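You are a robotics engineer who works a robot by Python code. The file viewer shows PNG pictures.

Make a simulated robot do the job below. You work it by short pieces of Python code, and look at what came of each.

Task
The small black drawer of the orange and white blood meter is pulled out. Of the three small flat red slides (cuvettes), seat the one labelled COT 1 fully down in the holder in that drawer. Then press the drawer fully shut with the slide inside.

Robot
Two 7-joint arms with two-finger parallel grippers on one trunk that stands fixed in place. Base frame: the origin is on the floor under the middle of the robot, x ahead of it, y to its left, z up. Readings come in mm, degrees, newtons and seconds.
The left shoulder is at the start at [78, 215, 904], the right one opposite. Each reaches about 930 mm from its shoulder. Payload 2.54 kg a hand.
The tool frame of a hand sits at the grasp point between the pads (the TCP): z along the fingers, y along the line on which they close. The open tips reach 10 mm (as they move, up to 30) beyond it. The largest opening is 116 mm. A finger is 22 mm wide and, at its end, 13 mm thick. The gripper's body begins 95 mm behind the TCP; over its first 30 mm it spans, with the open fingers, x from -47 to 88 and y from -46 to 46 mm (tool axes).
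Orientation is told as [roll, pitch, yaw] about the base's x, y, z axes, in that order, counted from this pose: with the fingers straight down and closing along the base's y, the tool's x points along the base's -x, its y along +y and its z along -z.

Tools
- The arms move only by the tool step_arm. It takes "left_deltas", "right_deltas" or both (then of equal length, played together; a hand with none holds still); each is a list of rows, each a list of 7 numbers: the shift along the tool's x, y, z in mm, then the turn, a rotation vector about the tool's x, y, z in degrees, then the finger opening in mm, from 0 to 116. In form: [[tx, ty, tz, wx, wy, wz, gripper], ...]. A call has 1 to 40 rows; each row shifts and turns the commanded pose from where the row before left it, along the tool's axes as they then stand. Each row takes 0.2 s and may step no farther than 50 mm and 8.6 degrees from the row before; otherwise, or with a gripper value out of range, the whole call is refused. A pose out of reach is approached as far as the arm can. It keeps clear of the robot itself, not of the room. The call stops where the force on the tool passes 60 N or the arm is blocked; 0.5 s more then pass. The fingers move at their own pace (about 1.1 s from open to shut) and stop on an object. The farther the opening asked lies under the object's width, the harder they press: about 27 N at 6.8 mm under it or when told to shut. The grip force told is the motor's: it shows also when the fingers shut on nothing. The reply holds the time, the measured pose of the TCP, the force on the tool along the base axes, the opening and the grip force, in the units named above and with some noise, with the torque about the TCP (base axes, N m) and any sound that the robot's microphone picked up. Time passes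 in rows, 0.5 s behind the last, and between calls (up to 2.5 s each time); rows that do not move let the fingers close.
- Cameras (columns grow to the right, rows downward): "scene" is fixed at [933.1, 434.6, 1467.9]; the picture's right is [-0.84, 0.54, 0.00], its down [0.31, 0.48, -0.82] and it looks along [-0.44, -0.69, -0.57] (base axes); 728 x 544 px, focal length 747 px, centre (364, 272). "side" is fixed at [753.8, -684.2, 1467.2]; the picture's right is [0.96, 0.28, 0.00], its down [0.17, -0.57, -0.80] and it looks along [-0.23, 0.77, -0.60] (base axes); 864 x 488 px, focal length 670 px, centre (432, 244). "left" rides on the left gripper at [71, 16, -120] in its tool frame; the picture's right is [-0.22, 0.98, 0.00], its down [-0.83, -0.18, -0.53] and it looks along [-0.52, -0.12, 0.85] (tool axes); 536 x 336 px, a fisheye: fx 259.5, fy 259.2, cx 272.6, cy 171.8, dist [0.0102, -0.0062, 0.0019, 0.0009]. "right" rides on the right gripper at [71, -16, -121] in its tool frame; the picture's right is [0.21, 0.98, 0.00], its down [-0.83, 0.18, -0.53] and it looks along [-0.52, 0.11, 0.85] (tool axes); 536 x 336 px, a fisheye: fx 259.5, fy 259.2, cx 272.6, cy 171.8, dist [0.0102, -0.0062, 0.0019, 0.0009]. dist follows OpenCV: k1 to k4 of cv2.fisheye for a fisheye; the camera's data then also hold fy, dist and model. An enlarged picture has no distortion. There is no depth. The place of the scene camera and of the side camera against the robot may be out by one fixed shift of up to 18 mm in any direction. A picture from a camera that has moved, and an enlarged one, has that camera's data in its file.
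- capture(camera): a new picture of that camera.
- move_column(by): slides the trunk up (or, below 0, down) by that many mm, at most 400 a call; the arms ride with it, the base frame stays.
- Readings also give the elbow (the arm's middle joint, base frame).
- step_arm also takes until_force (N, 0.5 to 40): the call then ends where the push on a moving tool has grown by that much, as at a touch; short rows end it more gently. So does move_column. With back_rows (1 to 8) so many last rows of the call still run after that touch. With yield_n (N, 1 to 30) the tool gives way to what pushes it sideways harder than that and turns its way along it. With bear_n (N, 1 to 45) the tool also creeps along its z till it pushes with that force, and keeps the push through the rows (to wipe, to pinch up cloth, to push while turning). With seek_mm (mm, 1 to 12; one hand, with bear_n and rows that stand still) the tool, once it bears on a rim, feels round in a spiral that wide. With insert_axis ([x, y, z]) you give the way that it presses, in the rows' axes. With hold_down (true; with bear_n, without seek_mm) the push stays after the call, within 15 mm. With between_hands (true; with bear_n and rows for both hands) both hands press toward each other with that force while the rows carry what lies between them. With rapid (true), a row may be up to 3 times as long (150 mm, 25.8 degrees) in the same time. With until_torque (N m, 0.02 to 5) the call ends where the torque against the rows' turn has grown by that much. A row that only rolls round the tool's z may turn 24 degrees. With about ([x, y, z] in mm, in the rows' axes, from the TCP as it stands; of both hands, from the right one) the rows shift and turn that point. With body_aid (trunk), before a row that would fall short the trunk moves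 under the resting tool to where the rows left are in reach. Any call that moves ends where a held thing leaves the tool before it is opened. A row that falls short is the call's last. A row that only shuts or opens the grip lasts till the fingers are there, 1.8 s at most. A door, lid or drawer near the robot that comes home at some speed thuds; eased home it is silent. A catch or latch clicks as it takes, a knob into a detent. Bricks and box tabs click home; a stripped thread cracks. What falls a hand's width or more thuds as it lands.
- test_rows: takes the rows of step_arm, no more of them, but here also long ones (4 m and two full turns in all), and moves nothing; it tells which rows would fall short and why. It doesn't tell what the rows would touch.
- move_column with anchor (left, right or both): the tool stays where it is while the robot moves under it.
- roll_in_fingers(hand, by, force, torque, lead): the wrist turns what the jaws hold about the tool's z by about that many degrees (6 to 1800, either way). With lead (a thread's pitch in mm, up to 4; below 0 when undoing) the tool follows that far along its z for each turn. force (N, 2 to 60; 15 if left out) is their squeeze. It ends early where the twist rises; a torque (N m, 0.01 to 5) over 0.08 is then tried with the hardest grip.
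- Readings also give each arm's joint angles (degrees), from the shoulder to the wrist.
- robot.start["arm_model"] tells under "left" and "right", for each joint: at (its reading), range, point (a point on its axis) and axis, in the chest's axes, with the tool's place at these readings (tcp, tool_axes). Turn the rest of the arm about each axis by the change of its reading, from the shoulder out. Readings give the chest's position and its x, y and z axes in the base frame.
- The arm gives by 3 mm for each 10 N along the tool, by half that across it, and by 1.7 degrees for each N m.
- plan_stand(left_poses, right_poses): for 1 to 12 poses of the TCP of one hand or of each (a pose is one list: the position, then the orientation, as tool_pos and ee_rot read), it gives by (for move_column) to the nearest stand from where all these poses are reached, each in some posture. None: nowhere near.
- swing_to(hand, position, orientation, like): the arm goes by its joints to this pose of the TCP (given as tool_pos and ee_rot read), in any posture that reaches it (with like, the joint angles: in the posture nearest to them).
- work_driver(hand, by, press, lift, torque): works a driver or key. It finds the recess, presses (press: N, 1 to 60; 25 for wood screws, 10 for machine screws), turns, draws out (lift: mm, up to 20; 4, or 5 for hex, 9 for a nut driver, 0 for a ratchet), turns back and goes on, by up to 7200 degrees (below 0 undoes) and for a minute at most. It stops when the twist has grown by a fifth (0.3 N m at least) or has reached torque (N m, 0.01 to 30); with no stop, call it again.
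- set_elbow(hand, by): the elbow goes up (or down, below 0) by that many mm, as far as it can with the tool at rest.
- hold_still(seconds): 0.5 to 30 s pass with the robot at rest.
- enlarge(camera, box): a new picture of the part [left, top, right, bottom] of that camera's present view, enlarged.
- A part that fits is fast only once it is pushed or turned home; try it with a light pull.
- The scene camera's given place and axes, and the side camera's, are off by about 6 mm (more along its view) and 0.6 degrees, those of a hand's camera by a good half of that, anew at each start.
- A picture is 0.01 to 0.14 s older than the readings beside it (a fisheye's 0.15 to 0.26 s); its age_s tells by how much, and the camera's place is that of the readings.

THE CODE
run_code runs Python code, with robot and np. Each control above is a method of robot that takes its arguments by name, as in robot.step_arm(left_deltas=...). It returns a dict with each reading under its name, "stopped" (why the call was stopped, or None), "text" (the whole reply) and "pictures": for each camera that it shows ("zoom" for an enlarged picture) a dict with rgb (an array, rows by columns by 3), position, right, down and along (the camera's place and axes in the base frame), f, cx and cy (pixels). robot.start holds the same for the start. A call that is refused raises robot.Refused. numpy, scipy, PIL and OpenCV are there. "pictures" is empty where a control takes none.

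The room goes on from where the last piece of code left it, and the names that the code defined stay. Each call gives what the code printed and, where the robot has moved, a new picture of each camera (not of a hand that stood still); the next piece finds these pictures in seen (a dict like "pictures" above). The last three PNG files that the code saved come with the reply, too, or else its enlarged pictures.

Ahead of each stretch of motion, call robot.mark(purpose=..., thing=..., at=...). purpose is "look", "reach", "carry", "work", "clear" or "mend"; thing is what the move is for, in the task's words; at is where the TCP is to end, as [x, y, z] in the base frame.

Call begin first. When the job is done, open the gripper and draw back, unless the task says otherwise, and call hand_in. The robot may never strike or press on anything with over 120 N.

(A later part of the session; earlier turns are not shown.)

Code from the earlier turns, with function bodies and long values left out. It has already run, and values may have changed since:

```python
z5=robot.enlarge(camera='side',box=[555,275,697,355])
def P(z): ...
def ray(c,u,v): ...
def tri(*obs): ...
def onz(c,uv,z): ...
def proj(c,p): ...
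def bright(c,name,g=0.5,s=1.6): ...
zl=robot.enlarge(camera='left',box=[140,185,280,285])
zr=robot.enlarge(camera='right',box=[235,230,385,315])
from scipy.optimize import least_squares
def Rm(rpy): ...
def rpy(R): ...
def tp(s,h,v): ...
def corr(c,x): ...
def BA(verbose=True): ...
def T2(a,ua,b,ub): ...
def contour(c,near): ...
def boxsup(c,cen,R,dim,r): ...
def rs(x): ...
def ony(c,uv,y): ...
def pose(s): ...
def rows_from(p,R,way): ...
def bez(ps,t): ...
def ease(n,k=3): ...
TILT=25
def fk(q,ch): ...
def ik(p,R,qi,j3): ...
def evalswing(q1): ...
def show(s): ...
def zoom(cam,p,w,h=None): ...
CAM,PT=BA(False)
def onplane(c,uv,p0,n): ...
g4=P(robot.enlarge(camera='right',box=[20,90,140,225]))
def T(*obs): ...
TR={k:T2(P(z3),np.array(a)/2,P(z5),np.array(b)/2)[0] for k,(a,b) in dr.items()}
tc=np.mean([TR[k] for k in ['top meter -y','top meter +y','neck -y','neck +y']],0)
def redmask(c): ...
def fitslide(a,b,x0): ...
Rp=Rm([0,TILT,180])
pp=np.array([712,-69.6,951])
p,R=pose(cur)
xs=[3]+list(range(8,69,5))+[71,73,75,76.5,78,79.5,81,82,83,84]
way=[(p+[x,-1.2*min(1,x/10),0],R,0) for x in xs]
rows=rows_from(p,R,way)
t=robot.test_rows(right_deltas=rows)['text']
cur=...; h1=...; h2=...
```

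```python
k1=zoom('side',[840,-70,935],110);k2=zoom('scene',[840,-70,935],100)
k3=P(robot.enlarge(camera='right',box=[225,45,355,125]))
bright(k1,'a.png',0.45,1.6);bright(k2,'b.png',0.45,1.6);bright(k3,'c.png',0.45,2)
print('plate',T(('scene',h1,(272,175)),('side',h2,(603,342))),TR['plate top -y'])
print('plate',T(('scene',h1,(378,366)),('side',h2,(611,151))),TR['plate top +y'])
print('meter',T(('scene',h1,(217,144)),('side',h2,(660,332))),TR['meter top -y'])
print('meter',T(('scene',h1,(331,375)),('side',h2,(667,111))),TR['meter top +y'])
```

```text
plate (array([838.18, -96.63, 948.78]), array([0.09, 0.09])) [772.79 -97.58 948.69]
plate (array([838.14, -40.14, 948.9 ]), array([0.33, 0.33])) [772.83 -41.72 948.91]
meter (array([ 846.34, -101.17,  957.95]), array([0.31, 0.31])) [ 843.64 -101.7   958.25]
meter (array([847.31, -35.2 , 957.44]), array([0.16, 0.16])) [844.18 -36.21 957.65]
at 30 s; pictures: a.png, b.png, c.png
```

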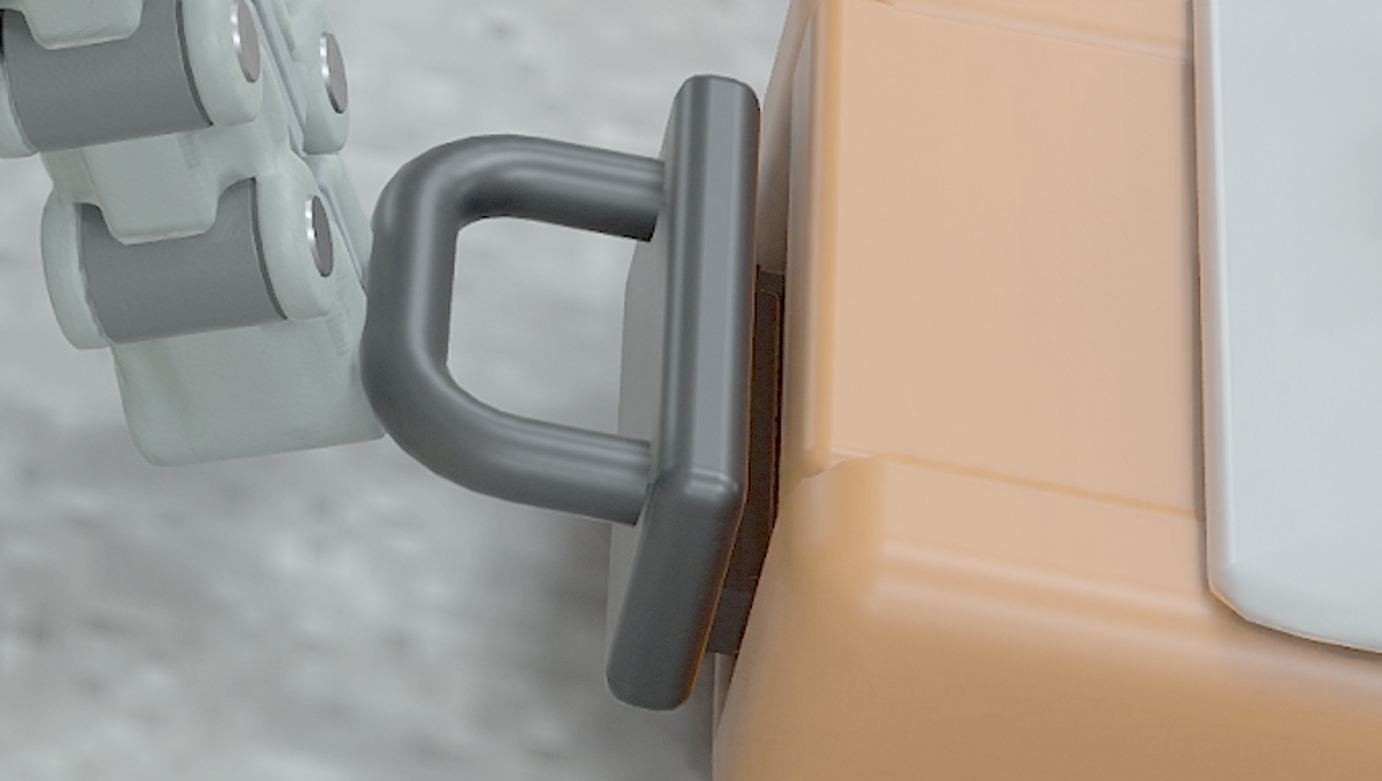

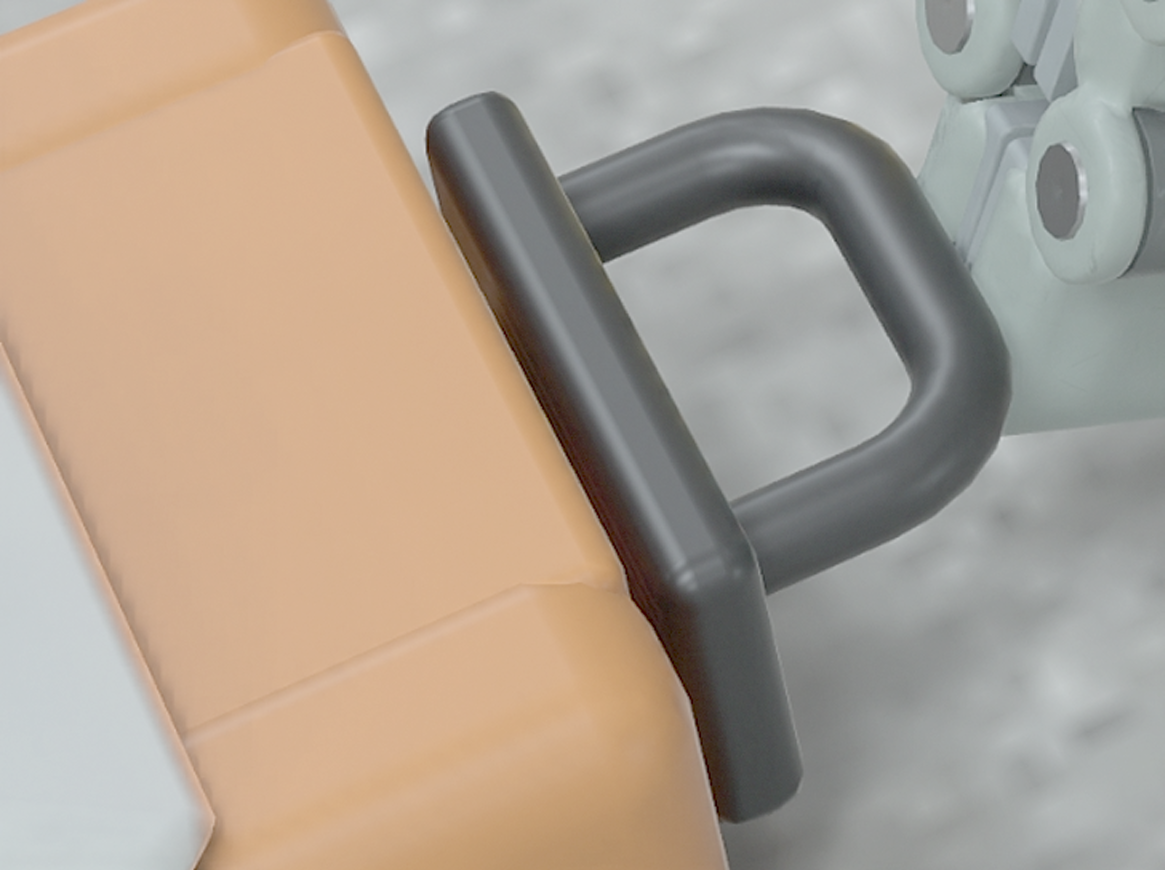

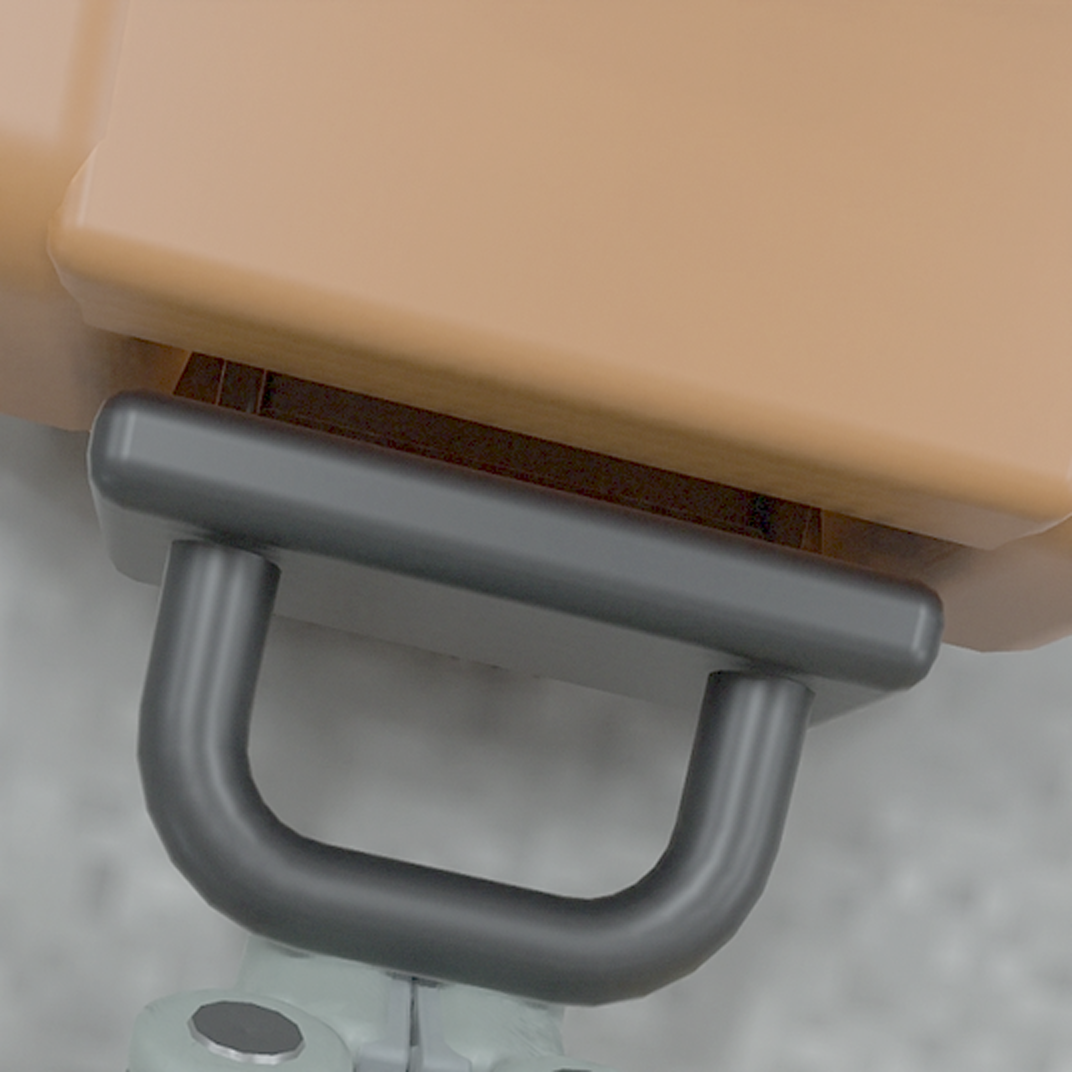

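```python
o1=zoom('scene',[760,-70,935],170);o2=zoom('side',[760,-70,935],190)
a0=T(('scene',o1,(519,187)),('side',o2,(315,130)));a1=T(('scene',h1,(519,211)),('side',h2,(426,148)))
b0=T(('scene',o1,(473,123)),('side',o2,(302,187)));b1=T(('scene',h1,(472,134)),('side',h2,(420,226)))
print(a0,a1,a1[0]-a0[0]);print(b0,b1,b1[0]-b0[0])
R=Rp
for nm,a,b,dx in (('before',a0,b0,0),('now',a1,b1,65.35)):
    face=(a[0]+b[0])/2-1.6*R[:,0]
    bar=np.array([onz(corr(P(z5),CAM['side']),(103,195),937.3)[0]+dx,-69.6,937.3])
    print(nm,bar,'gap along x',(((bar-face)@R[:,0])-4)/0.906)
o3=zoom('side',[900,-70,940],300)
```

```text
(array([725.51, -56.58, 955.43]), array([0.21, 0.21])) (array([802.58, -56.28, 954.37]), array([0.19, 0.19])) [77.06  0.3  -1.06]
(array([725.26, -80.62, 955.78]), array([0.19, 0.19])) (array([802.67, -79.94, 954.46]), array([0.16, 0.16])) [77.42  0.68 -1.31]
before [747.45 -69.6  937.3 ] gap along x 10.892015877146253
now [812.8 -69.6 937.3] gap along x -0.4494850450694869
at 30 s; pictures: 102_zoom.png, 103_zoom.png, 104_zoom.png
```

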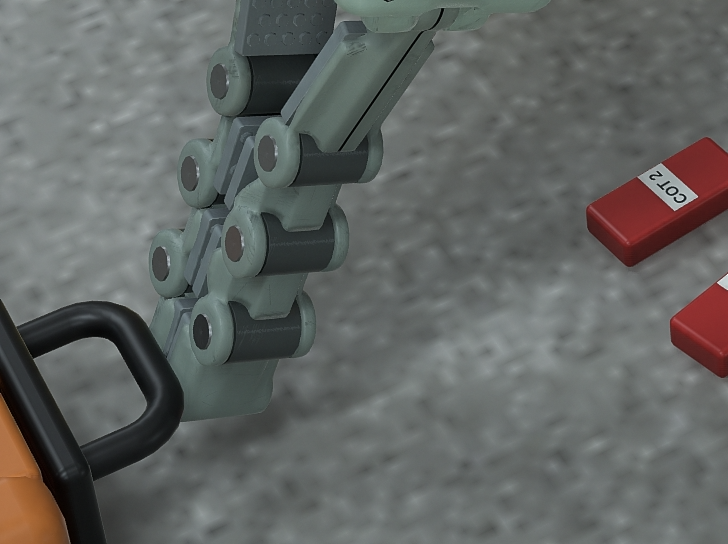

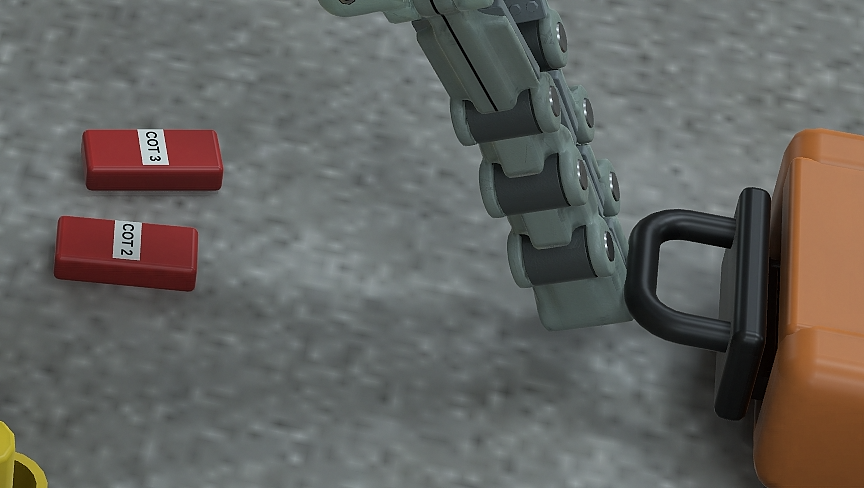

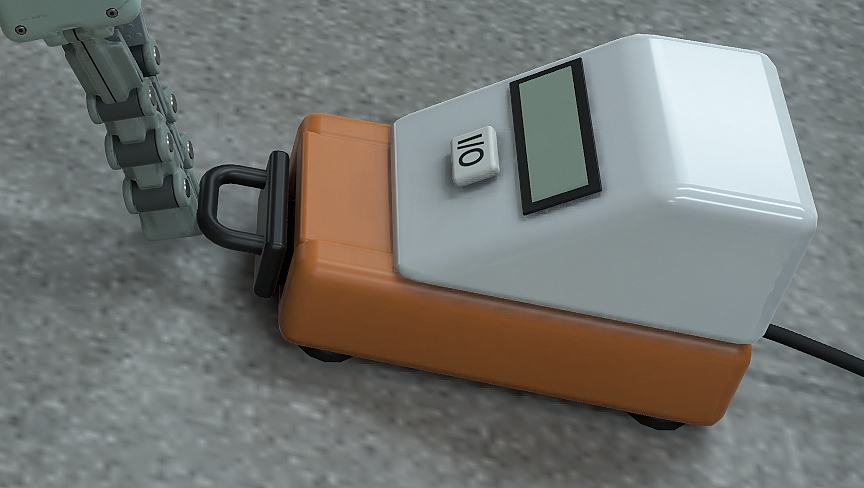

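```python
# handle bar as a cylinder along y, from its outlines in three cameras
ed=[('side',k1,(369/1.6,270/1.6)),('side',k1,(452/1.6,290/1.6)),('scene',k2,(946/1.6,222/1.6)),('scene',k2,(862/1.6,272/1.6)),('right',k3,(440/2,980/2)),('right',k3,(455/2,874/2))]
def f(x):
    r=[]
    for n,c,uv in ed:
        o,d=ray(corr(c,CAM[n]),*uv);nn=np.cross(d,[0,1,0]);nn/=np.linalg.norm(nn)
        r.append((abs((np.array([x[0],0,x[1]])-o)@nn)-x[2])*(1 if n!='right' else 0.1))
    return r
s=least_squares(f,[812.8,937.3,4]);print(s.x,s.fun)
face=(a1[0]+b1[0])/2-1.55*Rp[:,0]
print('gap',((np.array([s.x[0],-69,s.x[1]])-face)@Rp[:,0]-s.x[2])/0.906)
ck=corr(k1,CAM['side'])
print('neck end',onz(ck,(778/1.6,400/1.6),931.2),'lip',onz(ck,(712/1.6,700/1.6),915),'top piece low edge',onz(ck,(783/1.6,350/1.6),946),'plate inner',onz(ck,(755/1.6,300/1.6),946.5))
print('opening',T(('right',g4,(335,92)),('right',P(zr),(239,366)),('left',P(zl),(327,395))))
print('opening low',T(('right',g4,(411,113)),('right',P(zr),(234,331))),'tray corner',T(('right',g4,(358,139)),('right',P(zr),(248,334))))
```

```text
[812.49 941.58   3.78] [ 0.01  0.02 -0.02 -0.01  0.09 -0.06]
gap 1.4096334510676511
neck end [847.95 -64.15 931.2 ] lip [845.56 -89.11 915.  ] top piece low edge [845.58 -74.08 946.  ] plate inner [842.89 -68.39 946.5 ]
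opening (array([843.58, -97.43, 945.21]), array([0.38, 0.53, 0.26]))
opening low (array([843.58, -99.28, 920.12]), array([1.93, 1.93])) tray corner (array([835.23, -89.78, 927.59]), array([1.01, 1.01]))
at 30 s; pictures: none, as the robot has not moved
```

```python
p,R=pose(cur);pe=p+[-90,0,125]
way=[(bez([p,p+[-40,0,15],p+[-65,0,65],pe],s),R,float(np.clip((s-0.2)/0.6,0,1)*116)) for s in ease(9,2)]
rows=rows_from(p,R,way);t=robot.test_rows(right_deltas=rows)['text'];print(t)
if 'every row' in t:
    robot.mark(purpose='clear',thing='drawer of the blood meter',at=[float(a) for a in pe])
    cur=robot.step_arm(right_deltas=rows);show(cur)
    e1=zoom('scene',[830,-70,940],150);e2=zoom('side',tc+[0,0,10],144)
```

```text
every row is in reach
t: 31.8
right_tool_pos: [700.3, -70.6, 1073.4]
right_ee_rot: [0.1, 25.1, 179.9]
right_wrist_force: [0.4, 0.5, 0.7]
right_moment: [0.0, 0.01, -0.01]
right_opening: 116.0
right_gripper_force: 0.0
right_joint angles: [123.3, 18.3, -104.1, 67.6, -78.4, 82.5, 47.6]
right_elbow: [365.7, -309.8, 1223.1]
right joints allow a turn about the tool's z of: [140.0, -220.0]
chest position: [48.9, 0.6, 1040.0] 
stopped: None
at 32 s; pictures: scene, right, side, 107_zoom.png, 108_zoom.png
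```

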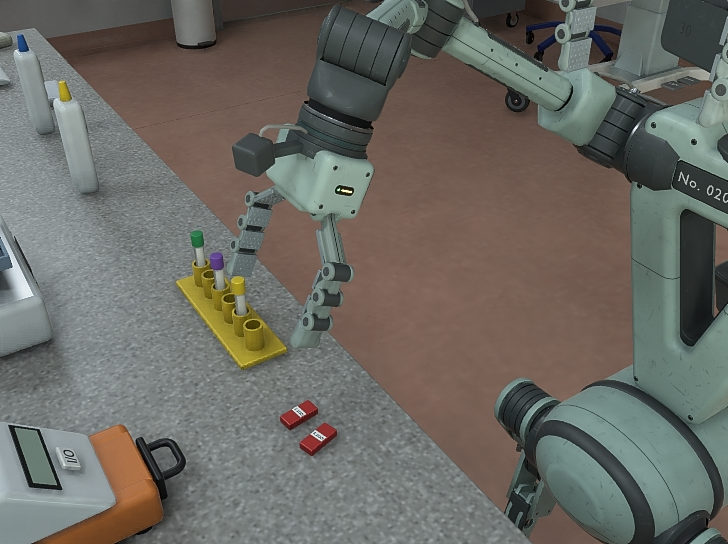

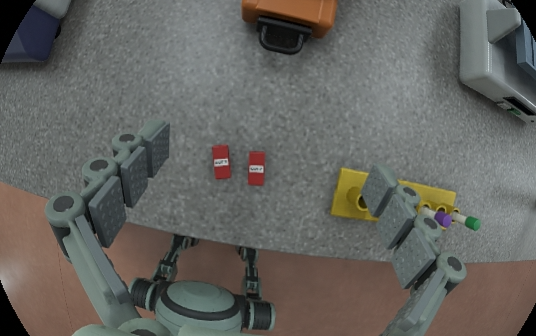

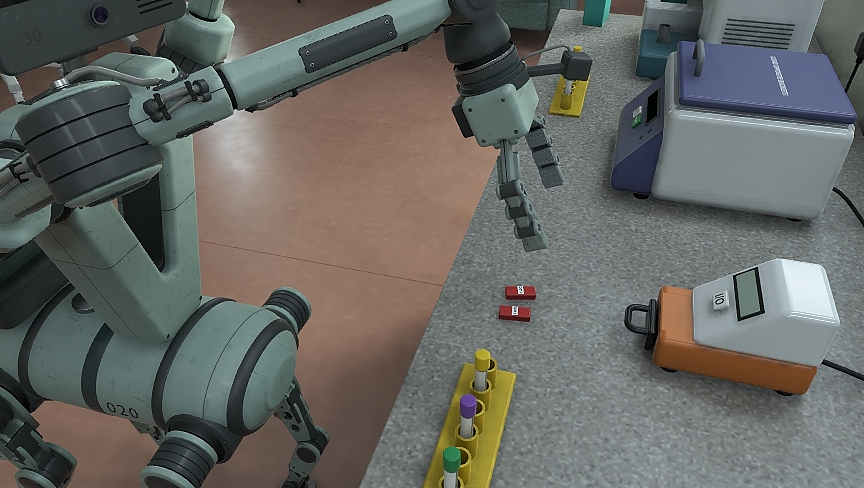

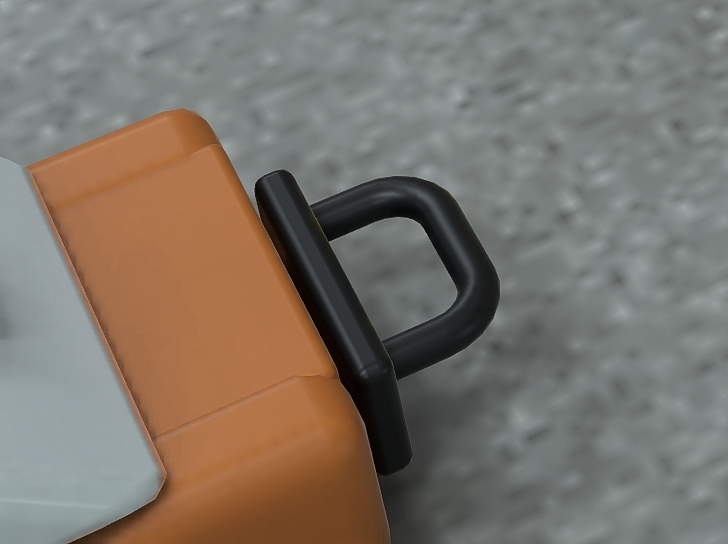

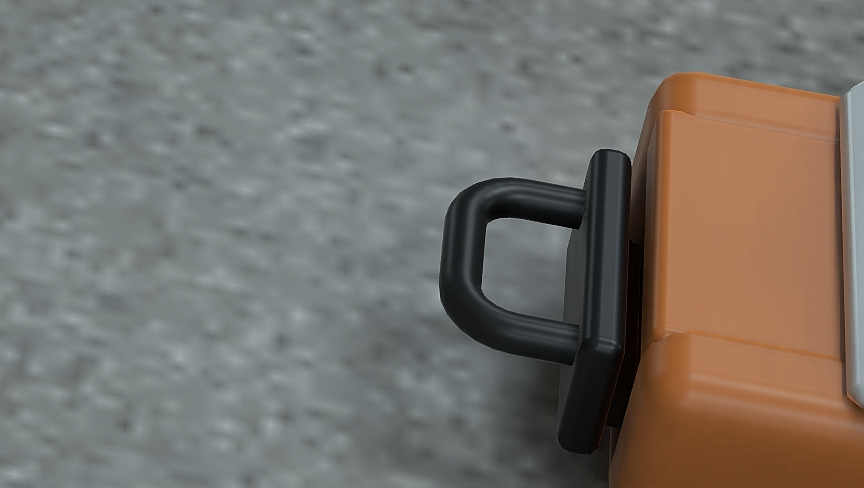

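Request:
hand_in()

```text
Handed in.
```

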